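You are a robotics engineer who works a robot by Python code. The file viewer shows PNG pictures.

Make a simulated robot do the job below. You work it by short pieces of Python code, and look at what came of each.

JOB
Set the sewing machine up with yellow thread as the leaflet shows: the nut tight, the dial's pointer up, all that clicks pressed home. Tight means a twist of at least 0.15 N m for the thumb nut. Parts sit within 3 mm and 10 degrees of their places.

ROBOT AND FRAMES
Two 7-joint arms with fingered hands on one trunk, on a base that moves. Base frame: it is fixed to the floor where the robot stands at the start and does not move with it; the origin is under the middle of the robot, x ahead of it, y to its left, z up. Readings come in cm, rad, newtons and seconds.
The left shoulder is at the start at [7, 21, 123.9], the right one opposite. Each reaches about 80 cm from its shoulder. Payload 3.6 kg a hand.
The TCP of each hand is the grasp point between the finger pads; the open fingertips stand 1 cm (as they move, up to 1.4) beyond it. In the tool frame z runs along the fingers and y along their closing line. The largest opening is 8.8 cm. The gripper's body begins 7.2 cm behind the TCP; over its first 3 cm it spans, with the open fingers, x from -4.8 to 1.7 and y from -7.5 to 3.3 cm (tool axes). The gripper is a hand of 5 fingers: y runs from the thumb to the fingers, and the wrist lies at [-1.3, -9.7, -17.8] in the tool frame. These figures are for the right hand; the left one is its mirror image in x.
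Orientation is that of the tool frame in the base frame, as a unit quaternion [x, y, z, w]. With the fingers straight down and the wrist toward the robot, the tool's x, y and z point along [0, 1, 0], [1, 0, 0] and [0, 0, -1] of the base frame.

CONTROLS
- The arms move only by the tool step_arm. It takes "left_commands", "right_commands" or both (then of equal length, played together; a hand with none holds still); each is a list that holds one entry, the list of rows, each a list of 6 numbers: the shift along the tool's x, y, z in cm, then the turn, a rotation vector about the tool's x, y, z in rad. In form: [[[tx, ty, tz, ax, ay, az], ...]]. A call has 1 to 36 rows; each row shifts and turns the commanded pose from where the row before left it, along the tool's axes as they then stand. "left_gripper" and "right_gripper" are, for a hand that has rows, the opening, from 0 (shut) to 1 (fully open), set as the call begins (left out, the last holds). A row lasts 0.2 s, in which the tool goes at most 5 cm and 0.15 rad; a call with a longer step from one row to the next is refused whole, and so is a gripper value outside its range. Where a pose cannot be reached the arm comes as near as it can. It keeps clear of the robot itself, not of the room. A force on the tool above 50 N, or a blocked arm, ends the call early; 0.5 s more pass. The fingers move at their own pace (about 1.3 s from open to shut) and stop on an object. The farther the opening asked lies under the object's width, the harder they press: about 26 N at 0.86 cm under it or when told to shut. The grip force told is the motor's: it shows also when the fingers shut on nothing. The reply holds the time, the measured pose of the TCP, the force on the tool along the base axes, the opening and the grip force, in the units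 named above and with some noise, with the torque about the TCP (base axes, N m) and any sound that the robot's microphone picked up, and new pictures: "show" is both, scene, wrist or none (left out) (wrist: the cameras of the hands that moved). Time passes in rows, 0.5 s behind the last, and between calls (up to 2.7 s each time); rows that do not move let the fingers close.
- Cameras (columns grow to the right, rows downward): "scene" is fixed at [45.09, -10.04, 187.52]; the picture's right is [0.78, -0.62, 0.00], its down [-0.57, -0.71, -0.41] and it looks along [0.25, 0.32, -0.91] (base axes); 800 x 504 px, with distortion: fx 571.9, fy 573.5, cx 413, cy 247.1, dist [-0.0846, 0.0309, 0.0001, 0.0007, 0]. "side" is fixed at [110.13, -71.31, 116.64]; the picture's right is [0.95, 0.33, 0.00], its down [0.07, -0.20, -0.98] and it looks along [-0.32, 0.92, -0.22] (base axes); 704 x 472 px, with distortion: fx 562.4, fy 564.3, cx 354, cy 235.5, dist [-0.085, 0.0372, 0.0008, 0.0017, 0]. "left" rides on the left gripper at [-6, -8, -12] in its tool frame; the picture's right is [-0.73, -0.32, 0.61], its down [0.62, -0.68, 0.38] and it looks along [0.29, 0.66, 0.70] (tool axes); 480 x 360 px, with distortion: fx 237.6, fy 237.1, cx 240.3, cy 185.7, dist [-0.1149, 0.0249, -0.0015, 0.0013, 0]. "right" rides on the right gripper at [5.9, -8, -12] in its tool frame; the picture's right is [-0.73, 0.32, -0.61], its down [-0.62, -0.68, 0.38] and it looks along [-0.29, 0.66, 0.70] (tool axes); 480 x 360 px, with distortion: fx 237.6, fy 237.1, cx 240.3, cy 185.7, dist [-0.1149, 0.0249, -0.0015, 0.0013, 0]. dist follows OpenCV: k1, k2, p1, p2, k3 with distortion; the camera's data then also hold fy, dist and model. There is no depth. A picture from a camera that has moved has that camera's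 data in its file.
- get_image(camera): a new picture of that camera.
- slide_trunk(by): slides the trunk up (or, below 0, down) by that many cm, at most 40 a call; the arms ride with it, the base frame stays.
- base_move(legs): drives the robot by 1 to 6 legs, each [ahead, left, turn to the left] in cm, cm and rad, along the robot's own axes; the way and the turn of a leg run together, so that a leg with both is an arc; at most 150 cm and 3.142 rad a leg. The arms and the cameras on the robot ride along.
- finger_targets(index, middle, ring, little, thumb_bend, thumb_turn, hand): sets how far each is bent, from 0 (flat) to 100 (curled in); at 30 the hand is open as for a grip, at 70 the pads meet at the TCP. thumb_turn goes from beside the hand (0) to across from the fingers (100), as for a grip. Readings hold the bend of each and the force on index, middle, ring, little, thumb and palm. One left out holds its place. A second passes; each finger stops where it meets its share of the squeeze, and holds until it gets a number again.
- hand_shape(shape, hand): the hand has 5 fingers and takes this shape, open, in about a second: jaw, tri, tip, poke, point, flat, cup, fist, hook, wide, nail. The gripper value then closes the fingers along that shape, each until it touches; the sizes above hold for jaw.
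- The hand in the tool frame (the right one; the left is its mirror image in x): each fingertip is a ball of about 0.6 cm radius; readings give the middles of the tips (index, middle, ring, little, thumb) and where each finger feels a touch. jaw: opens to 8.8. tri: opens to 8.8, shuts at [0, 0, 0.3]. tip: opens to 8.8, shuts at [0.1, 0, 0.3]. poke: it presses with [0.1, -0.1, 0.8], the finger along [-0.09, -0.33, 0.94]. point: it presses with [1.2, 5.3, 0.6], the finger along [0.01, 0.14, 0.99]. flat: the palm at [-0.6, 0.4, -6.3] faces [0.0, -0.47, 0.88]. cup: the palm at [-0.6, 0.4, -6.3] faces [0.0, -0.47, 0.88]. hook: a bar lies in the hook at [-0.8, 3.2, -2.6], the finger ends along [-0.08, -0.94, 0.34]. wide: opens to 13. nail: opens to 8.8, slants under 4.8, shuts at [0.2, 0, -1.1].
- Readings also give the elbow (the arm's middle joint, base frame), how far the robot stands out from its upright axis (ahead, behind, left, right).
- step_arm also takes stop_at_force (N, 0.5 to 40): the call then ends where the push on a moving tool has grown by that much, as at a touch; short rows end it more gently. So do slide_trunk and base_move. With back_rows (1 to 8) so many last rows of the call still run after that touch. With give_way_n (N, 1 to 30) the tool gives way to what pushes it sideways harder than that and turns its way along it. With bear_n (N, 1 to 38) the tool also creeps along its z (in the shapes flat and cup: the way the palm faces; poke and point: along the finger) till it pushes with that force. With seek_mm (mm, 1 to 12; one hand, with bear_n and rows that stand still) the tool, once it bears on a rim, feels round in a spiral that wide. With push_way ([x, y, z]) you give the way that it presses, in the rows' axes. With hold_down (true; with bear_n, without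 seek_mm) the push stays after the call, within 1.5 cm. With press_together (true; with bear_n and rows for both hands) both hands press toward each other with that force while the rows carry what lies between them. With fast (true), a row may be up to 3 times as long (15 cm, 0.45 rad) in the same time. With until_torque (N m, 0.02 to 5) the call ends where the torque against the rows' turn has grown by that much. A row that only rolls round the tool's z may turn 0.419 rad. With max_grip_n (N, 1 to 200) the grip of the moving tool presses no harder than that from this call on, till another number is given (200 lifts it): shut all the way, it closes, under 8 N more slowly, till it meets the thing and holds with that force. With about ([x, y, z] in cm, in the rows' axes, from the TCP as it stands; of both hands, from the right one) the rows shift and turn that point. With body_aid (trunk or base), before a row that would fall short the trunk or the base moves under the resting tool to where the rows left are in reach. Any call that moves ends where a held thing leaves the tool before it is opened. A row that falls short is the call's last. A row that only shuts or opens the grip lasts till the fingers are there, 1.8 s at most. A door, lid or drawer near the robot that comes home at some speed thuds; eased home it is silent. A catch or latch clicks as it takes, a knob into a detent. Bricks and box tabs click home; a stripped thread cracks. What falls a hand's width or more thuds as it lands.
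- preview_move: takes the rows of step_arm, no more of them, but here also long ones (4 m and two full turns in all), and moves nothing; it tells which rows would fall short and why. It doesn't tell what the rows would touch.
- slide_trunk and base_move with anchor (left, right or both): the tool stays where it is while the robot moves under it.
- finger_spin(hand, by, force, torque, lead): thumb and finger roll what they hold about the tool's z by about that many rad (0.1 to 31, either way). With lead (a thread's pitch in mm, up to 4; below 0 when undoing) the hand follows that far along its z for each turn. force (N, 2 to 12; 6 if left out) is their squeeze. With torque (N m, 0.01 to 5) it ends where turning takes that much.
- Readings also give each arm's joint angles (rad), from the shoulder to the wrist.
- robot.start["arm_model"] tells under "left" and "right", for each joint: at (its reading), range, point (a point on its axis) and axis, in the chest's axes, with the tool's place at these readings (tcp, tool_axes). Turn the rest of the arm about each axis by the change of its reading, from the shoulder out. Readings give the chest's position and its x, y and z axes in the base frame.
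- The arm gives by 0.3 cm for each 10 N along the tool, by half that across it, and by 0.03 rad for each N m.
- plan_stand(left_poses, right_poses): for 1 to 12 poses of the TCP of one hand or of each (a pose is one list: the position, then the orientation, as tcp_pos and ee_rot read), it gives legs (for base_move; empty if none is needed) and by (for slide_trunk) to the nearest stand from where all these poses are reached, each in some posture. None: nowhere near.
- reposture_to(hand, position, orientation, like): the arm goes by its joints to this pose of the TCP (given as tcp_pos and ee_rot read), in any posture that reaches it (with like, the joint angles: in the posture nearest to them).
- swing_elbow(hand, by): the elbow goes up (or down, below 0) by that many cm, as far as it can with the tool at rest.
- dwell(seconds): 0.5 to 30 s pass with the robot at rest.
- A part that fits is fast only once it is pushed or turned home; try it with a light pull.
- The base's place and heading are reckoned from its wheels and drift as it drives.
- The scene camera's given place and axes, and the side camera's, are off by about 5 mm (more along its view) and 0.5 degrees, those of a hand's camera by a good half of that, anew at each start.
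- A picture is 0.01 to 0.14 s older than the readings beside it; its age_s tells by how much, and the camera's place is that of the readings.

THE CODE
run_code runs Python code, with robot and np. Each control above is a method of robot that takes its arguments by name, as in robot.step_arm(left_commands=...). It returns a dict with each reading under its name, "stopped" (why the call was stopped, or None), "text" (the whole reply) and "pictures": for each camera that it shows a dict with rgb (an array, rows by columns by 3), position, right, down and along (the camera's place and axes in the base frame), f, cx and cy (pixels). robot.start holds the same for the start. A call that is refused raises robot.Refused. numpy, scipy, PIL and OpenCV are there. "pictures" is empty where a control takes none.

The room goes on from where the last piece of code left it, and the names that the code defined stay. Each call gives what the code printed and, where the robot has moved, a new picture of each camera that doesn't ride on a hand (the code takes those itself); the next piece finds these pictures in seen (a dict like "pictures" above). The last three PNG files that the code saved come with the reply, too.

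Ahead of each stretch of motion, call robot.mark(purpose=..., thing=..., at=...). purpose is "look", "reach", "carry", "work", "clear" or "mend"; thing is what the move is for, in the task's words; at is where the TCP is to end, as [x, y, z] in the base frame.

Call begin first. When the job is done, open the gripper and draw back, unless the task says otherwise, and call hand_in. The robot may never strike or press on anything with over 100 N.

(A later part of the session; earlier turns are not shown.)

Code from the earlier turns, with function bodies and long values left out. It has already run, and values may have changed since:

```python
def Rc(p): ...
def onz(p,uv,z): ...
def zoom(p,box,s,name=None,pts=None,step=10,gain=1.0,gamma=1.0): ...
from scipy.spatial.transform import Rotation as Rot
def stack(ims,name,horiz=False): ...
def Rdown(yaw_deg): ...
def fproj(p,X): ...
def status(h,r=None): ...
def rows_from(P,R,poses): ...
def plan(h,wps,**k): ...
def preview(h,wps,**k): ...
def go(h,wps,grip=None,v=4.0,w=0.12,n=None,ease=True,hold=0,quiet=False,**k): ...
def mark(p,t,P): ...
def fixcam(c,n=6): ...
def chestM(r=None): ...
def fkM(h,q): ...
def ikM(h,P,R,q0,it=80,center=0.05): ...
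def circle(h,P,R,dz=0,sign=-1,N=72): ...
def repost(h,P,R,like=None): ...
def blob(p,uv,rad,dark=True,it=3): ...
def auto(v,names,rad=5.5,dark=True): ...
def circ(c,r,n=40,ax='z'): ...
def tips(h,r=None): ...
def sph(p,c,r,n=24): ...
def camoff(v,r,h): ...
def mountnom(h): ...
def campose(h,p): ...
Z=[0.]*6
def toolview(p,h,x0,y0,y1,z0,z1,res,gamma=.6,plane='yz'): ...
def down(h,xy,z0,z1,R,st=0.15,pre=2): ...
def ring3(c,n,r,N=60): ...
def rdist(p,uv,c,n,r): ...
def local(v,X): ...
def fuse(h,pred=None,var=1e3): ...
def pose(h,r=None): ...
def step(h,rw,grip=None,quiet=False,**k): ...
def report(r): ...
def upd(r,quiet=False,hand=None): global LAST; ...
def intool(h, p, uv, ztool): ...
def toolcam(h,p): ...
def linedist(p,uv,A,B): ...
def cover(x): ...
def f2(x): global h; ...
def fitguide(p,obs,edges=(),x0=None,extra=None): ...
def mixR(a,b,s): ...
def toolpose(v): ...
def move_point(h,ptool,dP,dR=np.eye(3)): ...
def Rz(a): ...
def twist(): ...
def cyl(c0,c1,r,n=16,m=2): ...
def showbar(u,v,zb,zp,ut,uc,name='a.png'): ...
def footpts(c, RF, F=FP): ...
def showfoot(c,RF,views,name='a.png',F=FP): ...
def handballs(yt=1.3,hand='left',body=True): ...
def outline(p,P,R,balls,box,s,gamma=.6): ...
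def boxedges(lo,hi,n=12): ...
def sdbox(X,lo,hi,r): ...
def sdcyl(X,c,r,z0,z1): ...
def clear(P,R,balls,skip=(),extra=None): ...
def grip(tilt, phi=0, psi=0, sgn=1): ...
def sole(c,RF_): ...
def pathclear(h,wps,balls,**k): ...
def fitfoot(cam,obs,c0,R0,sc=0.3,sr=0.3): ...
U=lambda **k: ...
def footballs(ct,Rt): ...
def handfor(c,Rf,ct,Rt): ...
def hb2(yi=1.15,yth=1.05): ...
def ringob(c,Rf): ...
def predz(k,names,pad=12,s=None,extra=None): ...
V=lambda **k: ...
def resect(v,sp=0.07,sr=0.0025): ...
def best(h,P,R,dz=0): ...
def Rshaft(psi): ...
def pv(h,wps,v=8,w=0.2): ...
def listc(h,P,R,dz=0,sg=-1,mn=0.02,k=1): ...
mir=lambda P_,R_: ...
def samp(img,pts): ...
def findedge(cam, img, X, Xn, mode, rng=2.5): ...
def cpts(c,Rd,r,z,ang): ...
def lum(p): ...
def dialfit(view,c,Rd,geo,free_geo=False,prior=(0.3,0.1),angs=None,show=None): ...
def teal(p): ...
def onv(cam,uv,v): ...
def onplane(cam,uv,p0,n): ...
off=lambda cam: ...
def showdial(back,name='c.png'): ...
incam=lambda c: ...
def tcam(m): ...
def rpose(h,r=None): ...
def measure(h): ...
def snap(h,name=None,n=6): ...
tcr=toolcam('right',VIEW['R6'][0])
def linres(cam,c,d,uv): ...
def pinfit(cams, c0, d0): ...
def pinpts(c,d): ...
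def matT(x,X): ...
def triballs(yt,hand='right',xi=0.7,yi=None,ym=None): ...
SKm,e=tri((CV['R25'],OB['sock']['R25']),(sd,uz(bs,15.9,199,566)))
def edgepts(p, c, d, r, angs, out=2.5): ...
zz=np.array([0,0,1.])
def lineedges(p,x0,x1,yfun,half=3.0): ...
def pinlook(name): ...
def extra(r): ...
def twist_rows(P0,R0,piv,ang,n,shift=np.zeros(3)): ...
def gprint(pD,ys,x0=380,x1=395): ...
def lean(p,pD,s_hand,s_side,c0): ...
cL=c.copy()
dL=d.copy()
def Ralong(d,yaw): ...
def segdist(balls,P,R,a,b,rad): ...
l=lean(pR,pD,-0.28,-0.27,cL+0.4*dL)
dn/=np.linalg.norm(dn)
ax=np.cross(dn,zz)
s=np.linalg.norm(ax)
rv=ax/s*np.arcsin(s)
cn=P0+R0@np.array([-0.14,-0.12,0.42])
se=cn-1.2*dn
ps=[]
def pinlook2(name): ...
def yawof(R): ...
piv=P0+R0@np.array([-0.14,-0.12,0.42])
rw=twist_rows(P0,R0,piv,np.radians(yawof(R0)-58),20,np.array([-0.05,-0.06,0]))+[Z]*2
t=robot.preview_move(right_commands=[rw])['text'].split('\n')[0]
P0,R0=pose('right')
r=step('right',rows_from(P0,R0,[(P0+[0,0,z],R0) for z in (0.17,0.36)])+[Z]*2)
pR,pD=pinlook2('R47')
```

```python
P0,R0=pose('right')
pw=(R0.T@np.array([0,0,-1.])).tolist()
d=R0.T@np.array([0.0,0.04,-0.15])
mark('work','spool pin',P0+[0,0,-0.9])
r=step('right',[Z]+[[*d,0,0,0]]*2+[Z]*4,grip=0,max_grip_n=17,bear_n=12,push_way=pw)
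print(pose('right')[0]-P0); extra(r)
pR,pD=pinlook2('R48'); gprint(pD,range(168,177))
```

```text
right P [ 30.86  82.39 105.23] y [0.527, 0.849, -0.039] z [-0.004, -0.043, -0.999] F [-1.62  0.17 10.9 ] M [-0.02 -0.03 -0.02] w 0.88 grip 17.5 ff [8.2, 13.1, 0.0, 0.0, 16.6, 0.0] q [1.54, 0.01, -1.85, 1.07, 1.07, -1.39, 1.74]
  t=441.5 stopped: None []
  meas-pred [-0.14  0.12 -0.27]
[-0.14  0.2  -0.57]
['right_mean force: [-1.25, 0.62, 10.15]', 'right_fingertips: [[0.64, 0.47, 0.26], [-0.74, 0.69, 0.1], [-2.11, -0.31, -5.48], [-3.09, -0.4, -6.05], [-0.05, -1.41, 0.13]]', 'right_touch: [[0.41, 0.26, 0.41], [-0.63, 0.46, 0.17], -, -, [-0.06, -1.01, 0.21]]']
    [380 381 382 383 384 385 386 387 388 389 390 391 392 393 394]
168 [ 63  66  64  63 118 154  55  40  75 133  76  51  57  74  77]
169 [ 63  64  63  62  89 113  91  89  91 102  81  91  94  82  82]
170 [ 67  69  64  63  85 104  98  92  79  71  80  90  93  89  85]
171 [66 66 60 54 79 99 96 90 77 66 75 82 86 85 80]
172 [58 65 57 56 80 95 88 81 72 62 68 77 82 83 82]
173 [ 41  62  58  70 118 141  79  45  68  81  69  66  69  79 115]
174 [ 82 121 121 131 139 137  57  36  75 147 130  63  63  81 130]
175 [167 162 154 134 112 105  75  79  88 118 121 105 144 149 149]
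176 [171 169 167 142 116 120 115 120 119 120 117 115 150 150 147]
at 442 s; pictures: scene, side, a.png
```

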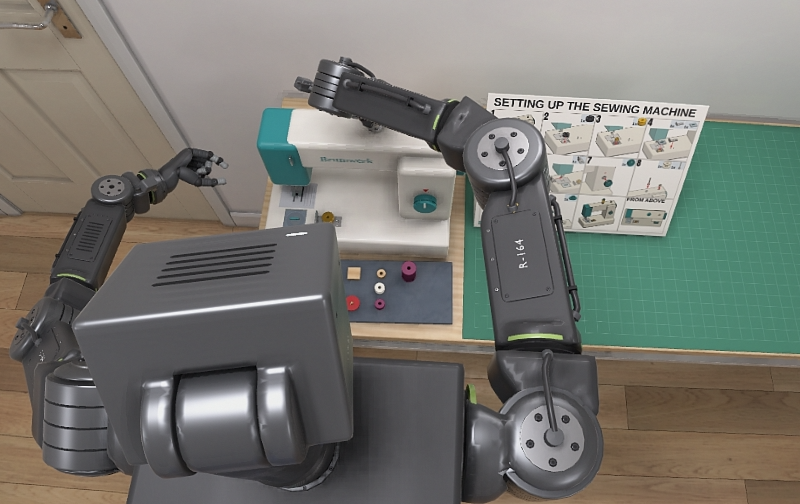

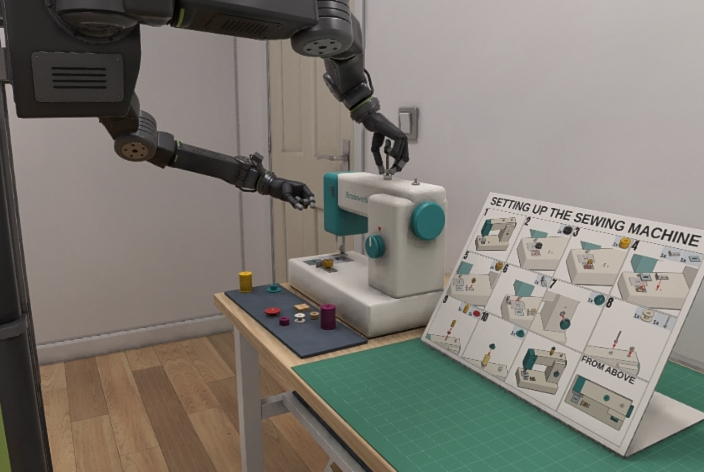

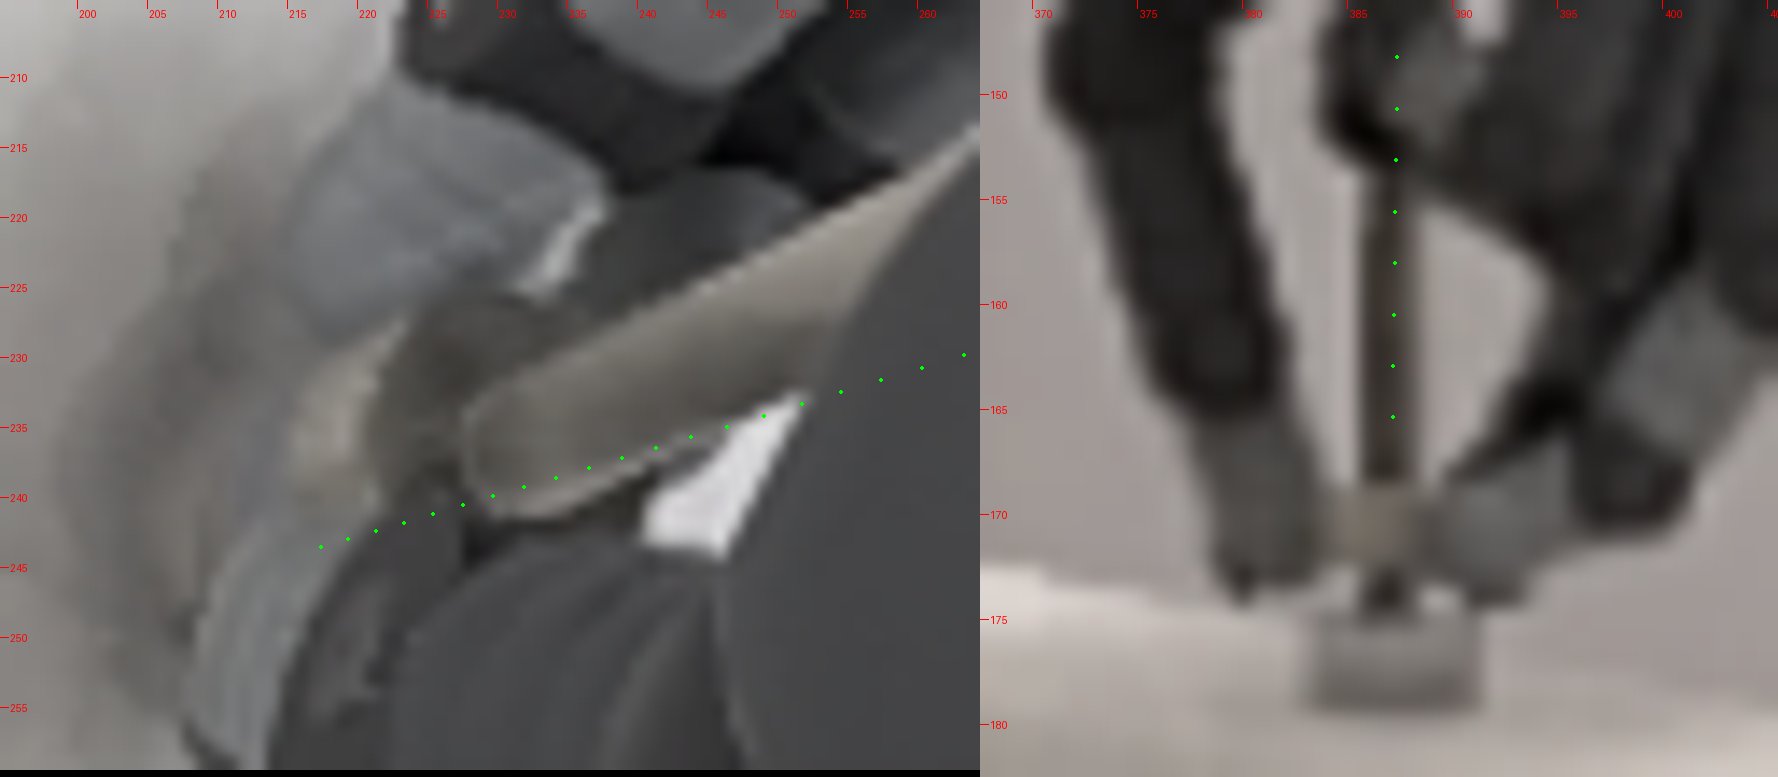

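```python
P0,R0=pose('right')
piv=P0+R0@np.array([-0.14,-0.12,0.38]); print(piv)
rw=[[*(R0.T@np.array([0.04,-0.06,0.08])),0,0,0]]*2+twist_rows(P0,R0,piv,np.radians(yawof(R0)-182),20,np.array([0.03,0.0,0]))+[Z]*2
t=robot.preview_move(right_commands=[rw])['text'].split('\n')[0]; print(t)
if t.startswith('every'):
    pw=(R0.T@np.array([0,0,-1.])).tolist()
    r=step('right',rw,bear_n=5,push_way=pw,until_torque=0.2)
    print(pose('right')[0]-P0); extra(r)
    pR,pD=pinlook2('R49'); gprint(pD,range(168,177))
```

```text
[ 30.91  82.19 104.85]
every row is in reach
right P [ 31.    81.91 105.21] y [-0.999, -0.032, -0.038] z [0.037, 0.021, -0.999] F [-3.39  2.48  5.2 ] M [ 0.03  0.06 -0.03] w 0.72 grip 17.2 ff [11.4, 23.4, 0.0, 0.0, 17.3, 0.0] q [1.36, 0.13, -1.43, 0.72, 1.89, -1.18, -1.15]
  t=447.0 stopped: None []
  meas-pred [ 0.11 -0.01 -0.17]
[ 0.14 -0.48 -0.01]
['right_mean force: [-1.46, 1.77, 5.09]', 'right_fingertips: [[0.77, 0.76, 0.31], [-0.65, 0.8, 0.18], [-2.11, -0.31, -5.48], [-3.09, -0.4, -6.05], [0.32, -1.16, 0.23]]', 'right_touch: [[0.58, 0.46, 0.33], [-0.45, 0.48, 0.21], -, -, [0.18, -0.95, 0.24]]']
    [380 381 382 383 384 385 386 387 388 389 390 391 392 393 394]
168 [ 89  79  67  58  53  70  80  93  85  82  84  85  85 108 144]
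169 [ 86  93  82  84 107 115  85  99  87  79  85  90  92 116 149]
170 [ 87  89  86 106 132 128 110  99  85  85  88  89  92 122 149]
171 [ 87  86  74  87 118 109 100  93  85  85  87  88  95 133 148]
172 [ 85  79  66  76 110 104  87  83  85  89  90  88  99 144 149]
173 [ 73  67  57  62  98 102  76  77  85  86  70  56  78 144 149]
174 [ 68  58  65  78 117 126  49  57  74  62  50  52 101 149 148]
175 [117  98 132 127 116 117  68  58  72  68  60  81 141 149 147]
176 [196 188 194 154 119 129 116  93  85  83  92 122 150 147 146]
at 447 s; pictures: scene, side, a.png
```

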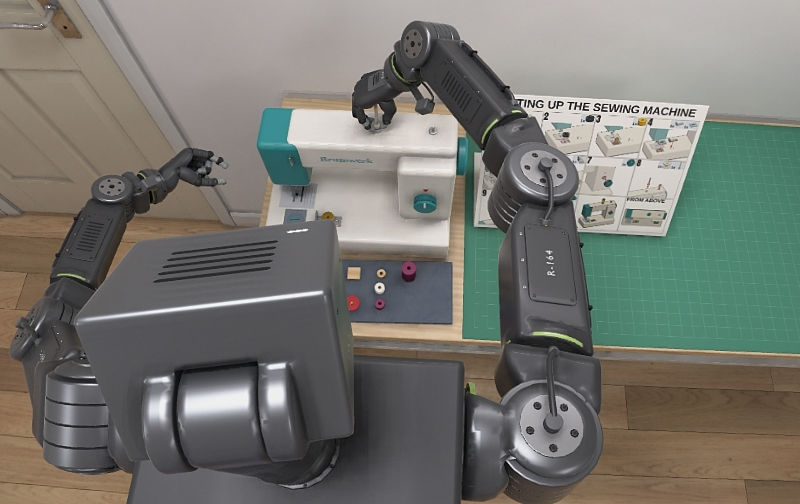

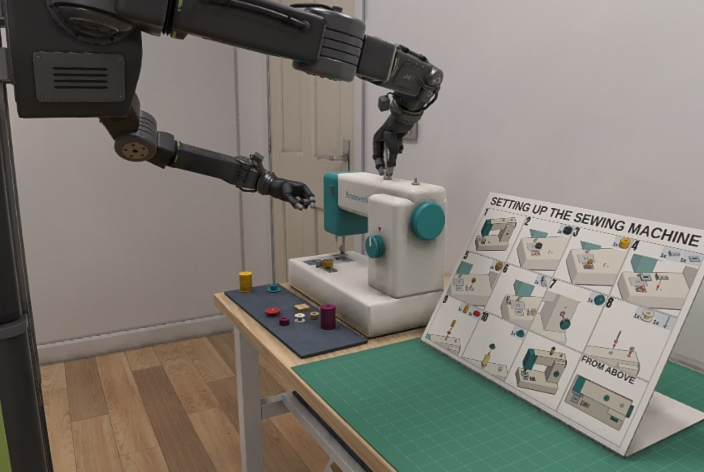

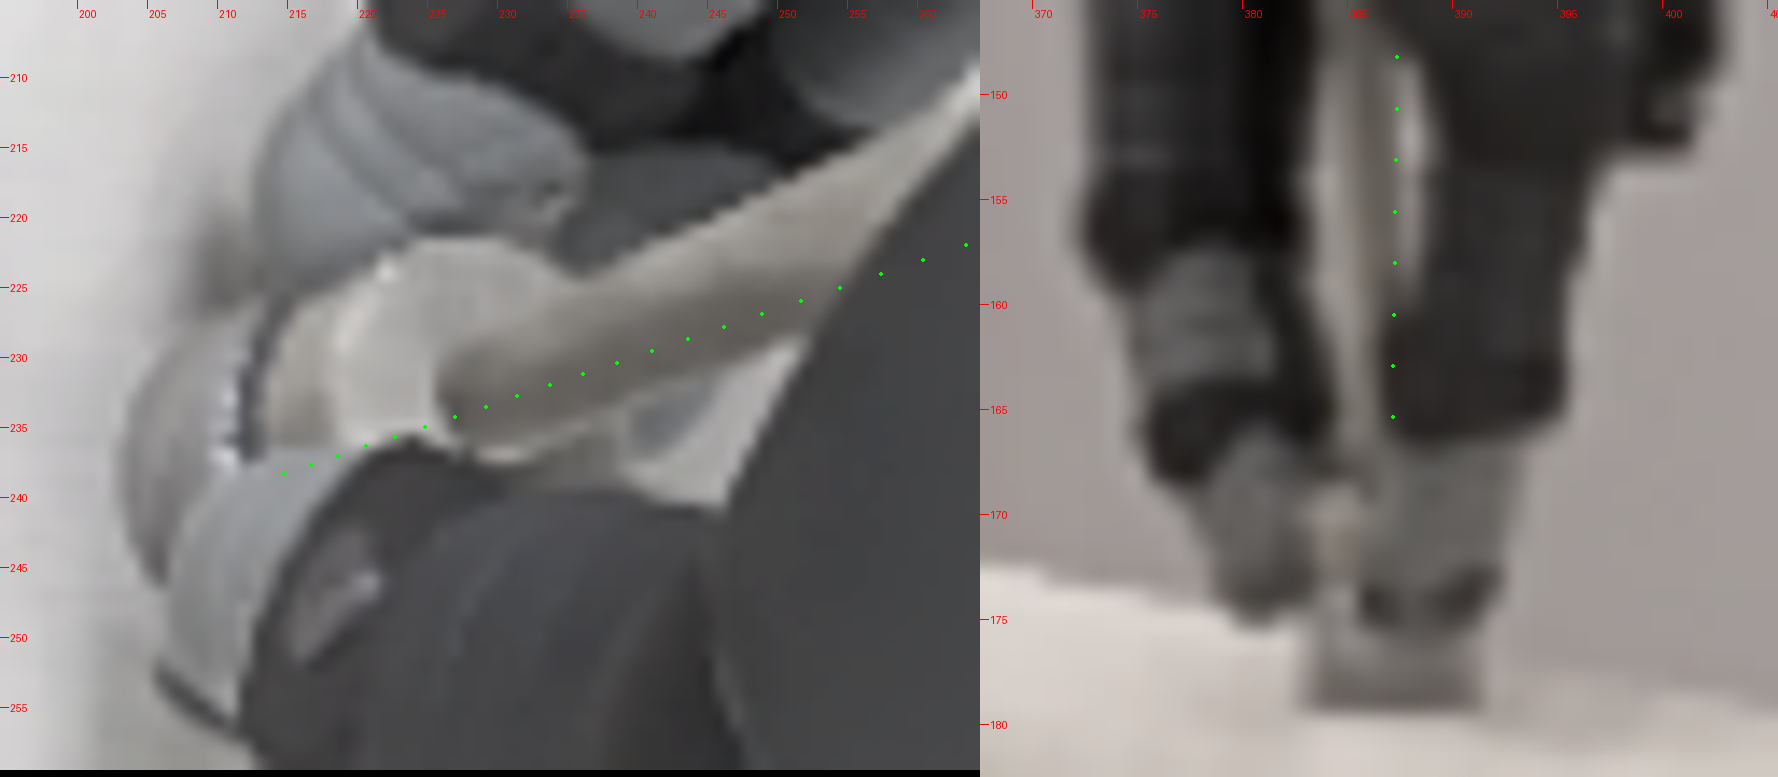

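```python
P0,R0=pose('right')
piv=P0+R0@np.array([-0.05,-0.02,0.4]); print(piv)
rw=[[*(R0.T@np.array([-0.04,0.06,0.0])),0,0,0]]*2+twist_rows(P0,R0,piv,np.radians(yawof(R0)-115),12,np.array([0.0,0.02,0]))+[Z]*3
t=robot.preview_move(right_commands=[rw])['text'].split('\n')[0]; print(t)
if t.startswith('every'):
    pw=(R0.T@np.array([0,0,-1.])).tolist()
    r=step('right',rw,bear_n=12,push_way=pw,until_torque=0.25)
    print(pose('right')[0]-P0); extra(r)
    pR,pD=pinlook2('R50'); gprint(pD,range(168,178))
```

```text
[ 31.03  81.97 104.82]
every row is in reach
right P [ 30.93  82.13 104.99] y [-0.426, 0.904, -0.034] z [0.033, -0.022, -0.999] F [-1.12 -0.99 12.6 ] M [0.04 0.01 0.04] w 0.83 grip 17.0 ff [13.8, 23.4, 0.1, 0.0, 16.9, 0.0] q [1.44, 0.29, -1.68, 1.3, 1.06, -0.92, 0.76]
  t=450.7 stopped: None []
  meas-pred [ 0.04  0.01 -0.22]
[-0.07  0.22 -0.22]
['right_mean force: [-1.55, 0.56, 12.08]', 'right_fingertips: [[0.7, 0.59, 0.24], [-0.86, 0.62, 0.12], [-2.11, -0.31, -5.48], [-3.09, -0.4, -6.05], [-0.19, -1.28, 0.21]]', 'right_touch: [[0.4, 0.37, 0.32], [-0.58, 0.56, 0.24], -, -, [-0.13, -0.99, 0.25]]']
    [380 381 382 383 384 385 386 387 388 389 390 391 392 393 394]
168 [ 99  76  79  82  80  86  92  66  75  44  46 154  96  83  96]
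169 [125  79  80  83  84  88  93  80  71  62  59 136  90  90  96]
170 [139  83  80  82  83  86  93  89  87 110 118 108  91  98  95]
171 [150  99  79  79  80  84  91  96  93 108 118 105  80  90  91]
172 [150 116  80  80  82  84  91  90  87 101 108  87  64  80  81]
173 [148 127  77  73  79  83  86  85  85  99 102  78  55  67  75]
174 [152 143  74  43  48  59  75  72  60  87  86  62  44  60  94]
175 [187 173 114  47  38  49  84  63  65 101 105  81  66  84 121]
176 [200 199 175  97  60  63  94  90 104 120 121 122 144 149 149]
177 [191 191 188 141  86  73  79  94 108 112 113 118 141 144 144]
at 451 s; pictures: scene, side, a.png
```

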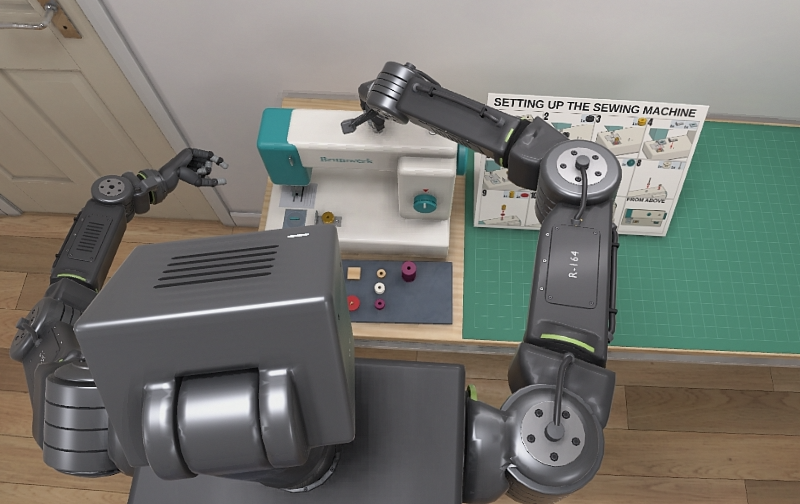

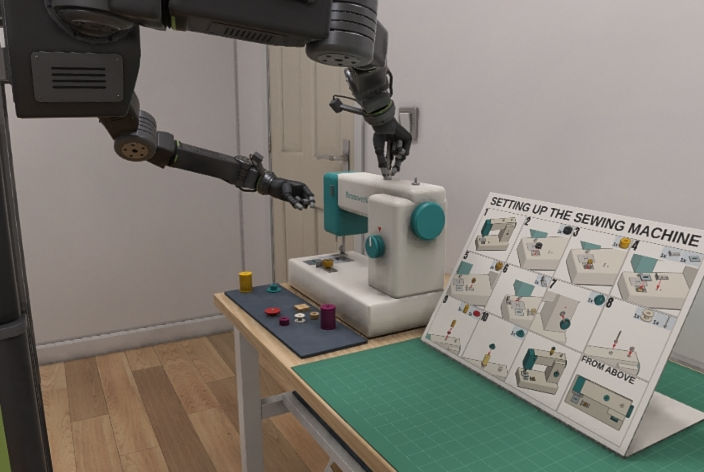

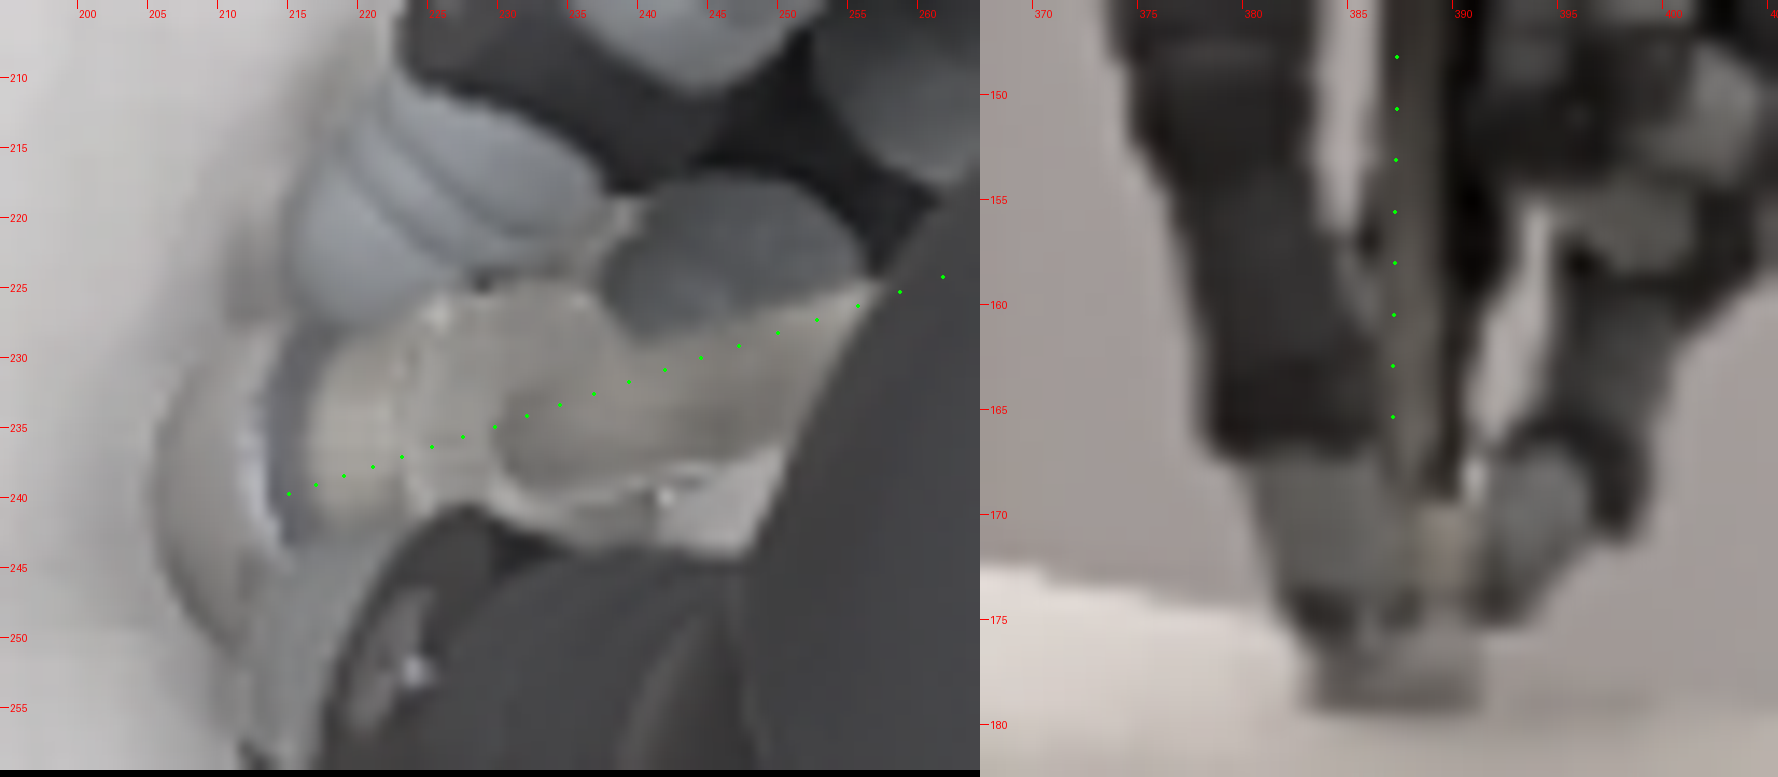

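```python
P0,R0=pose('right')
R1=Rdown(118); P1=np.array([SKm[0]-0.03,SKm[1]+0.08,106.55])
mark('mend','spool pin',P1)
ps=[(P0+[0,0,0.15],R0),(P0+[0,0,0.3],R0),(P0+[0,0,0.33],R0),(P0+(P1-P0)*0.55,mixR(R0,R1,0.4)),(P1,R1)]
r=step('right',rows_from(P0,R0,ps),grip=0.22); extra(r)
pR,pD=pinlook2('R51'); gprint(pD,range(166,178))
```

```text
right P [ 30.97  81.83 105.92] y [-0.464, 0.886, -0.009] z [0.008, -0.007, -1.0] F [-0.2  -0.98  0.9 ] M [-0.01 -0.02 -0.03] w 1.97 grip 0.0 ff [0.0, 0.0, 0.1, 0.1, 0.1, 0.0] q [1.45, 0.33, -1.66, 1.35, 1.07, -0.9, 0.73]
  t=452.4 stopped: None []
  meas-pred [ 0.   -0.24 -0.63]
['right_fingertips: [[0.69, 1.5, 0.35], [-0.68, 1.44, 0.27], [-2.17, -0.51, -4.98], [-2.97, -0.75, -5.5], [-0.06, -1.69, 0.19]]']
    [380 381 382 383 384 385 386 387 388 389 390 391 392 393 394]
166 [ 75  75  76  81  91 105  83  70  83  57  56 135 100  93  91]
167 [ 81  74  76  82  91 101  90  66  79  57  85 116  89  86  86]
168 [ 85  67  72  80  91  98  94  61  71  70 142  91  67  79  83]
169 [ 94  71  74  79  86  92  92  54  67  84 154 129  67  71  78]
170 [122  57  51  55  71  88 109  80  94 116 134 133  82  73  74]
171 [140  58  39  44  64  86 110 119 127 128 130 148 121  97  96]
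172 [151 109  78  82  92  88  98 111 119 120 119 145 147 138 139]
173 [148 147 145 140 116  98 107 115 113 111 113 142 150 148 149]
174 [149 147 147 143 112  78  71  83  85  96 116 145 150 148 148]
175 [186 174 163 143 122 115  74  68  80 108 117 126 148 147 147]
176 [202 202 200 158 115 121 118 111 111 118 119 126 148 147 147]
177 [197 197 193 151 104 101 105 105 104 109 113 123 149 147 146]
at 452 s; pictures: scene, side, a.png
```

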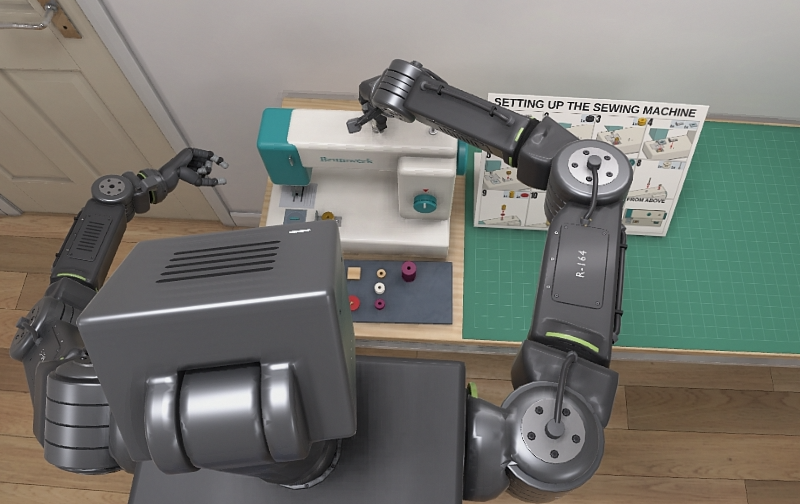

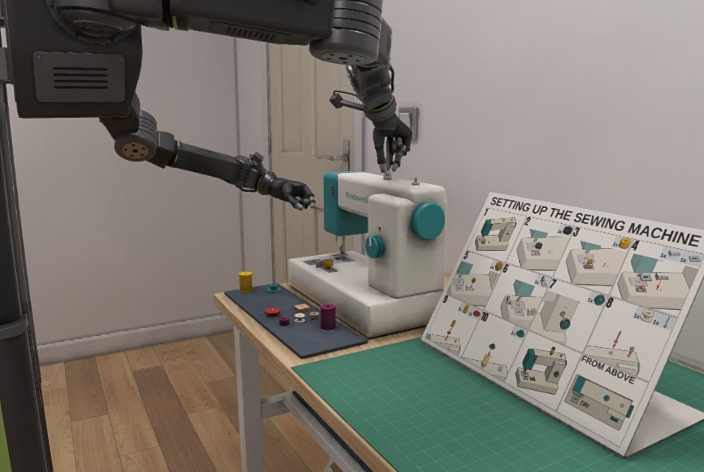

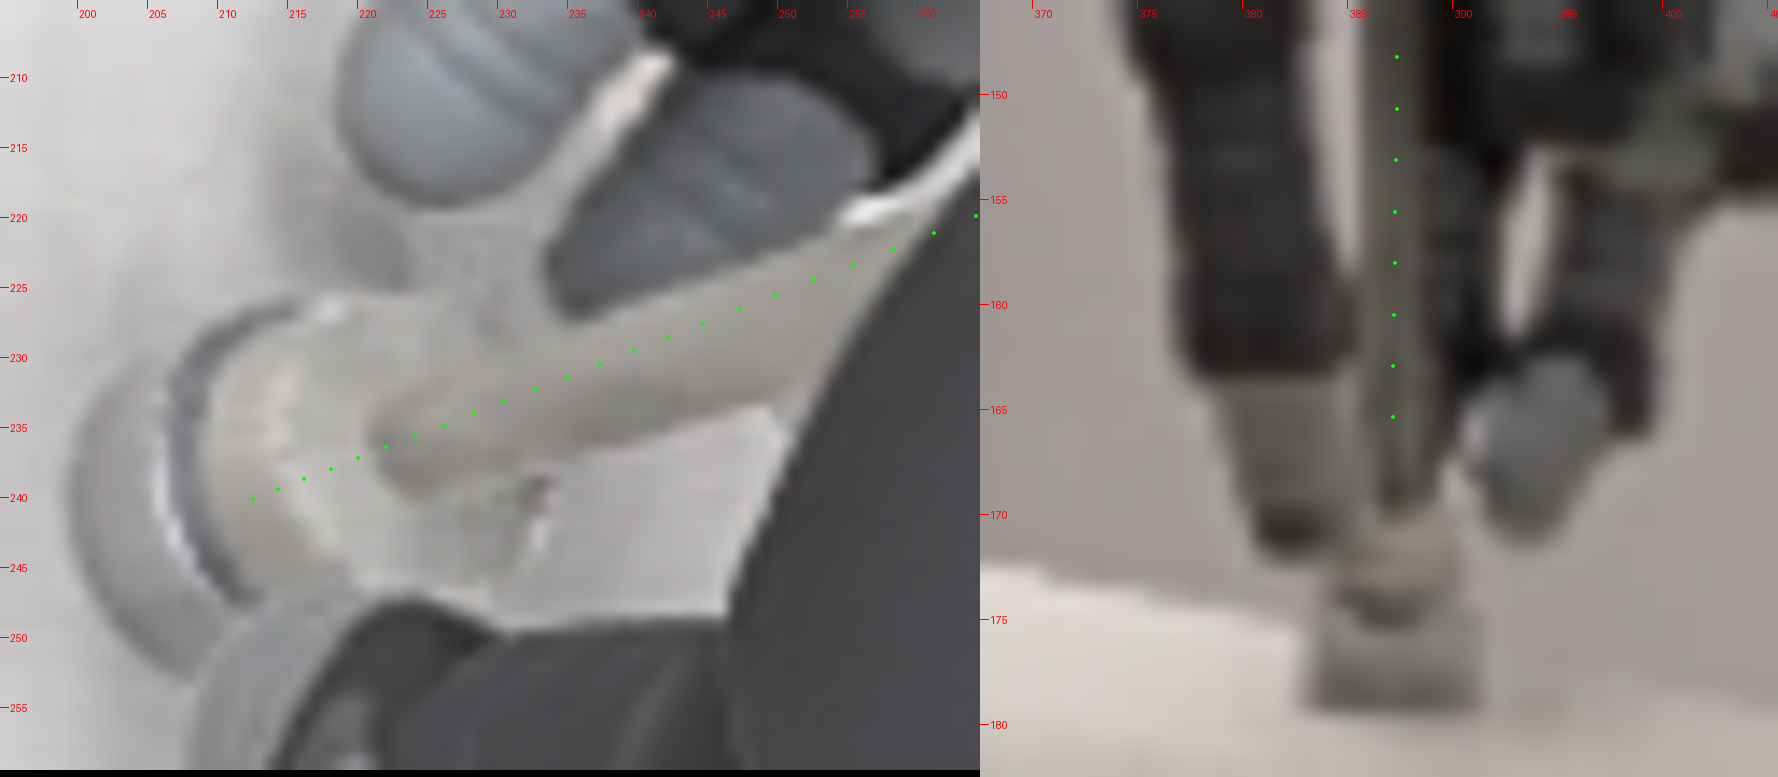

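```python
P0,R0=pose('right')
X=onz(pR,(224.2,236.3),105.26); print(X, pR['position']-P0, R0@tcr['position'] if isinstance(tcr,dict) else None)
# camera-relative place of the collar's top centre
pt=R0.T@(X-pR['position'])+ (tcr['position'] if isinstance(tcr,dict) else 0); print('in tool',pt)
print('side tips', fproj(pD,P0+np.array(r['right_fingertips'])[[0,1,4]]@R0.T))
```

```text
[ 30.99  81.74 105.26] [-1.77 -9.57 12.22] [-1.7  -9.58 12.34]
in tool [-0.04 -0.11  0.54]
side tips [[387.13 167.78]
 [392.72 167.75]
 [382.48 168.29]]
at 452 s; pictures: none, as the robot has not moved
```

```python
P0,R0=pose('right'); R1=Rdown(118)
P1=P0+np.array([0.07,-0.05,0.5])
r=step('right',rows_from(P0,R0,[(P1,R1)]))
r=step('right',[Z]*2,grip=0.085,max_grip_n=26); extra(r)
mark('work','spool pin',P1+[0,0,-0.7])
P0,R0=pose('right'); pw=(R0.T@np.array([0,0,-1.])).tolist()
r=step('right',[Z]*7,bear_n=22,push_way=pw); print(pose('right')[0]-P0); extra(r)
pR,pD=pinlook2('R52'); gprint(pD,range(166,178))
```

```text
right P [ 31.04  81.78 106.42] y [-0.471, 0.882, 0.0] z [-0.001, -0.0, -1.0] F [ 0.84 -0.19  0.7 ] M [-0.01 -0.01  0.  ] w 2.01 grip 0.0 ff [0.0, 0.1, 0.0, 0.0, 0.0, 0.0] q [1.46, 0.34, -1.65, 1.38, 1.08, -0.91, 0.72]
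  t=453.1 stopped: None []
  meas-pred [ 0.01  0.01 -0.  ]
right P [ 31.03  81.79 106.43] y [-0.471, 0.882, 0.0] z [-0.001, -0.0, -1.0] F [ 0.46 -0.52  0.4 ] M [0.02 0.05 0.  ] w 0.67 grip 2.7 ff [0.4, 1.3, 0.0, 0.0, 1.2, 0.0] q [1.46, 0.34, -1.65, 1.38, 1.08, -0.91, 0.72]
  t=454.8 stopped: None []
  meas-pred [-0.01  0.02  0.03]
['right_mean force: [-0.02, -0.3, -0.05]', 'right_fingertips: [[0.64, 0.58, 0.14], [-0.66, 0.75, 0.27], [-1.89, -0.55, -5.34], [-2.95, -0.62, -5.68], [-0.02, -0.65, 0.04]]', 'right_touch: [[0.18, 0.43, 0.19], [-0.36, 0.5, 0.22], -, -, [-0.02, 0.08, 0.02]]']
right P [ 30.93  81.99 106.12] y [-0.473, 0.881, 0.007] z [-0.002, 0.007, -1.0] F [0.29 0.12 2.5 ] M [ 0.05 -0.02 -0.01] w 0.78 grip 0.1 ff [0.0, 2.3, 0.0, 0.1, 0.1, 0.1] q [1.45, 0.34, -1.64, 1.37, 1.06, -0.9, 0.72]
  t=455.9 stopped: stopped in row 4 (right hand): the held thing left the tool; the commanded pose is now the measured one []
  meas-pred [-0.1   0.2  -0.32]
[-0.1   0.2  -0.32]
['right_mean force: [0.81, 0.66, 3.24]', 'right_fingertips: [[0.68, 0.97, 0.33], [-0.83, 0.82, 0.31], [-2.11, -0.6, -4.68], [-3.08, -0.63, -5.28], [0.03, -1.1, 0.27]]', 'right_touch: [-, [-0.29, 0.64, 0.88], -, -, -]', 'stopped in row 4 (right hand): the held thing left the tool; the commanded pose is now the measured one']
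    [380 381 382 383 384 385 386 387 388 389 390 391 392 393 394]
166 [151 112  77  76  80  87  94  99  97  91  92  61  76  82  90]
167 [150 134  80  72  78  88  97  98  93  86  55  53  73  79  88]
168 [150 145  88  78  82  90  97  96  87  76  56  47  69  78  86]
169 [149 149 104  64  64  70  90  90  77  95 128  56  60  70  87]
170 [148 149 114  52  44  49  74  86  76 104 142  85  64  68 104]
171 [148 149 136  87  57  54  75  94 102 115 121 110 112 115 139]
172 [147 148 149 137  97  75  86 102 117 125 127 129 150 150 149]
173 [146 146 148 144 110  80  85 107 118 117 114 126 150 149 148]
174 [149 145 145 145 137 103  71  78  96 105 107 123 148 148 148]
175 [187 173 163 143 123 117  93  77  84 104 111 123 148 148 147]
176 [203 203 200 160 115 121 118 118 119 123 123 128 149 147 146]
177 [199 198 195 152 106 104 106 109 113 115 117 125 153 150 147]
at 456 s; pictures: scene, side, a.png
```

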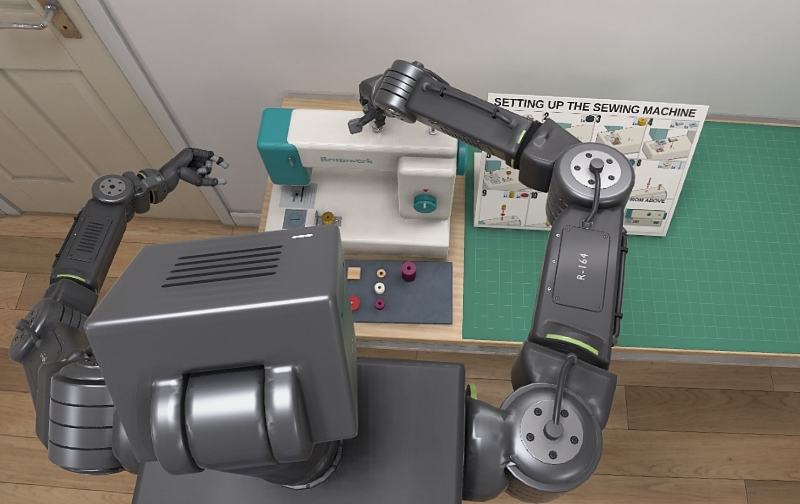

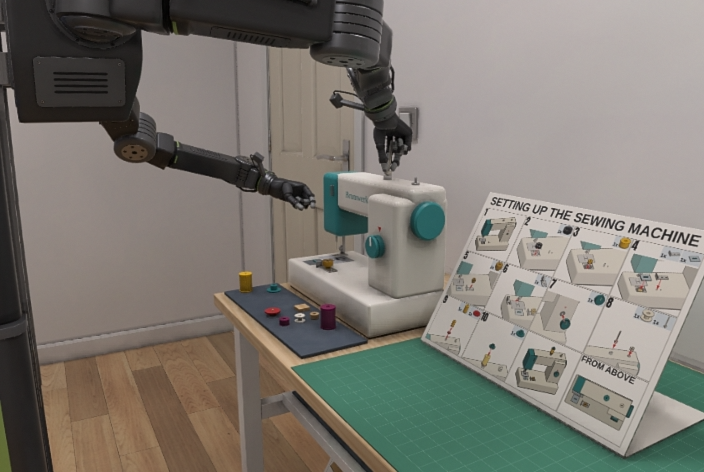

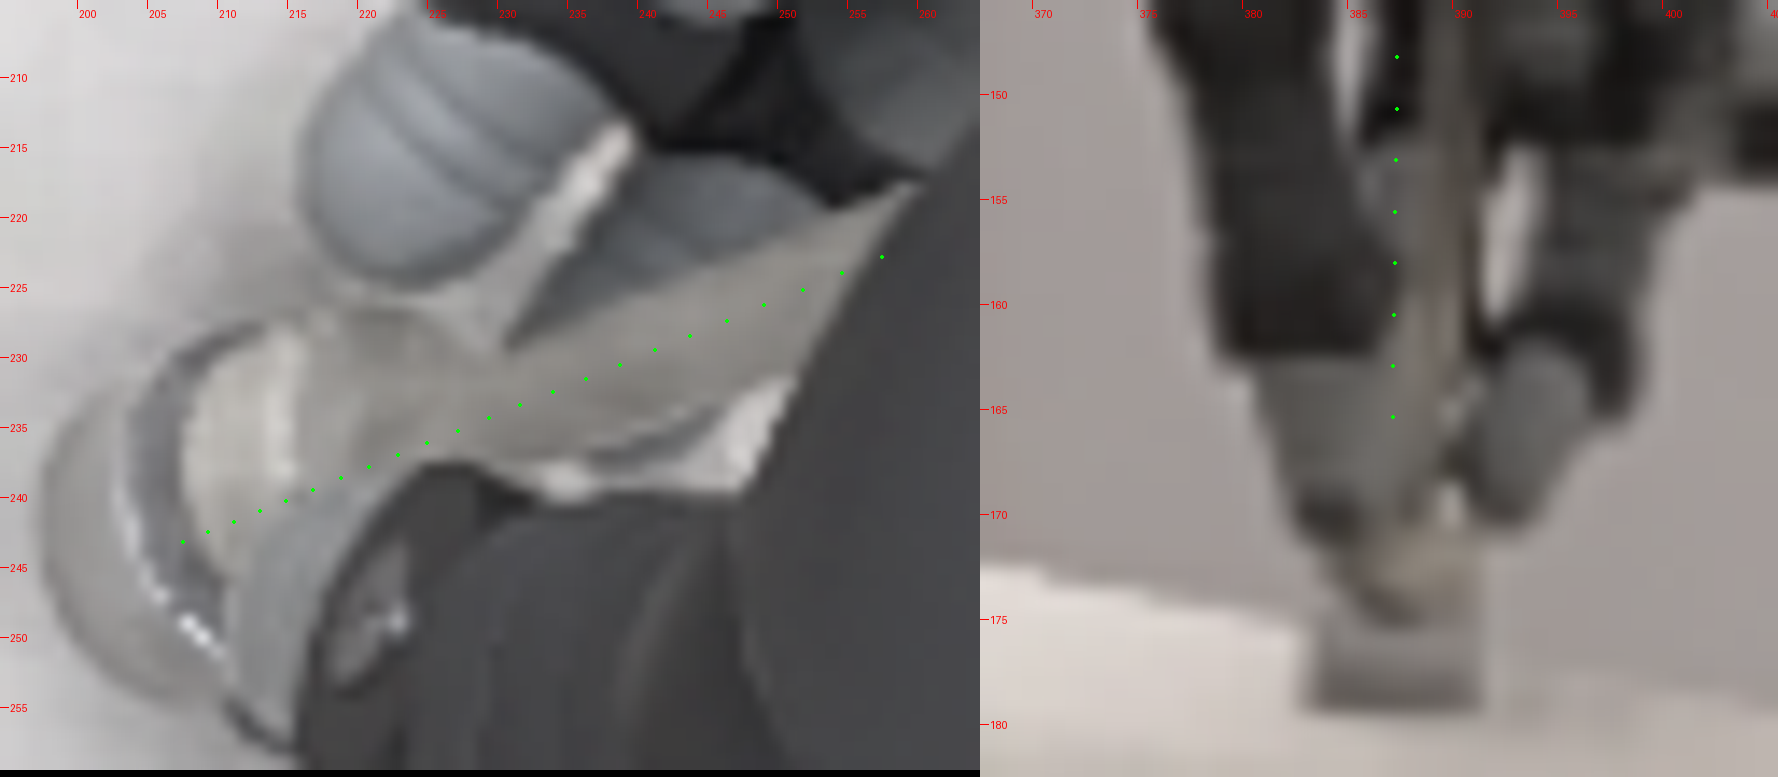

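```python
P0,R0=pose('right'); pw=(R0.T@np.array([0,0,-1.])).tolist()
d=R0.T@np.array([0.03,-0.06,0])
r=step('right',[[*d,0,0,0]]*2+[Z]*5,bear_n=22,push_way=pw); print(pose('right')[0]-P0); extra(r)
pR,pD=pinlook2('R53'); gprint(pD,range(166,178))
```

```text
right P [ 31.05  81.82 104.41] y [-0.472, 0.882, 0.008] z [-0.004, 0.006, -1.0] F [ 2.2   1.14 20.4 ] M [-0.24 -0.06  0.02] w 0.89 grip 0.1 ff [2.5, 5.3, 0.1, 0.0, 19.4, 1.5] q [1.42, 0.33, -1.65, 1.34, 1.04, -0.88, 0.72]
  t=458.2 stopped: None []
  meas-pred [ 0.06 -0.05 -1.71]
[ 0.12 -0.17 -1.71]
['right_mean force: [1.98, 1.34, 10.92]', 'right_fingertips: [[0.76, 1.11, 0.31], [-0.81, 1.05, 0.38], [-2.07, -0.52, -4.72], [-3.13, -0.63, -5.2], [-0.02, -1.23, 0.34]]', 'right_touch: [[0.49, 0.81, 0.29], [-0.53, 0.95, 0.48], -, -, [0.21, -1.48, 0.88]]']
    [380 381 382 383 384 385 386 387 388 389 390 391 392 393 394]
166 [ 36  37  41  42  40  42  54  80  63  71  45  93 158 137  75]
167 [ 32  32  32  31  38  55  46  77  65  64  43 110 158 123  65]
168 [ 30  32  35  31  35  47  44  68  58  50  34 106 156 105  50]
169 [ 28  30  30  31  34  41  41  62  57  45  26  77 115  48  28]
170 [23 29 30 30 32 37 44 66 66 68 58 74 55 38 47]
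171 [ 39  47  53  53  50  54  72  80  87 101 106  98  47  70  86]
172 [ 80  73  77  78  81  85  90  76  87 105 108 105  71  82  87]
173 [90 77 83 84 87 89 92 73 74 89 93 94 80 87 90]
174 [121  72  72  73  80  88  87  74  65  87  94  86  71  81  90]
175 [175  82  70  73  78  83  89  73  75 119 128 102  63  76  86]
176 [210  95  70  77  80  85  92  85  92 115 120 110  58  73  84]
177 [208 127  64  62  71  84  89  75  81 105 114 107  51  61  81]
at 458 s; pictures: scene, side, a.png
```

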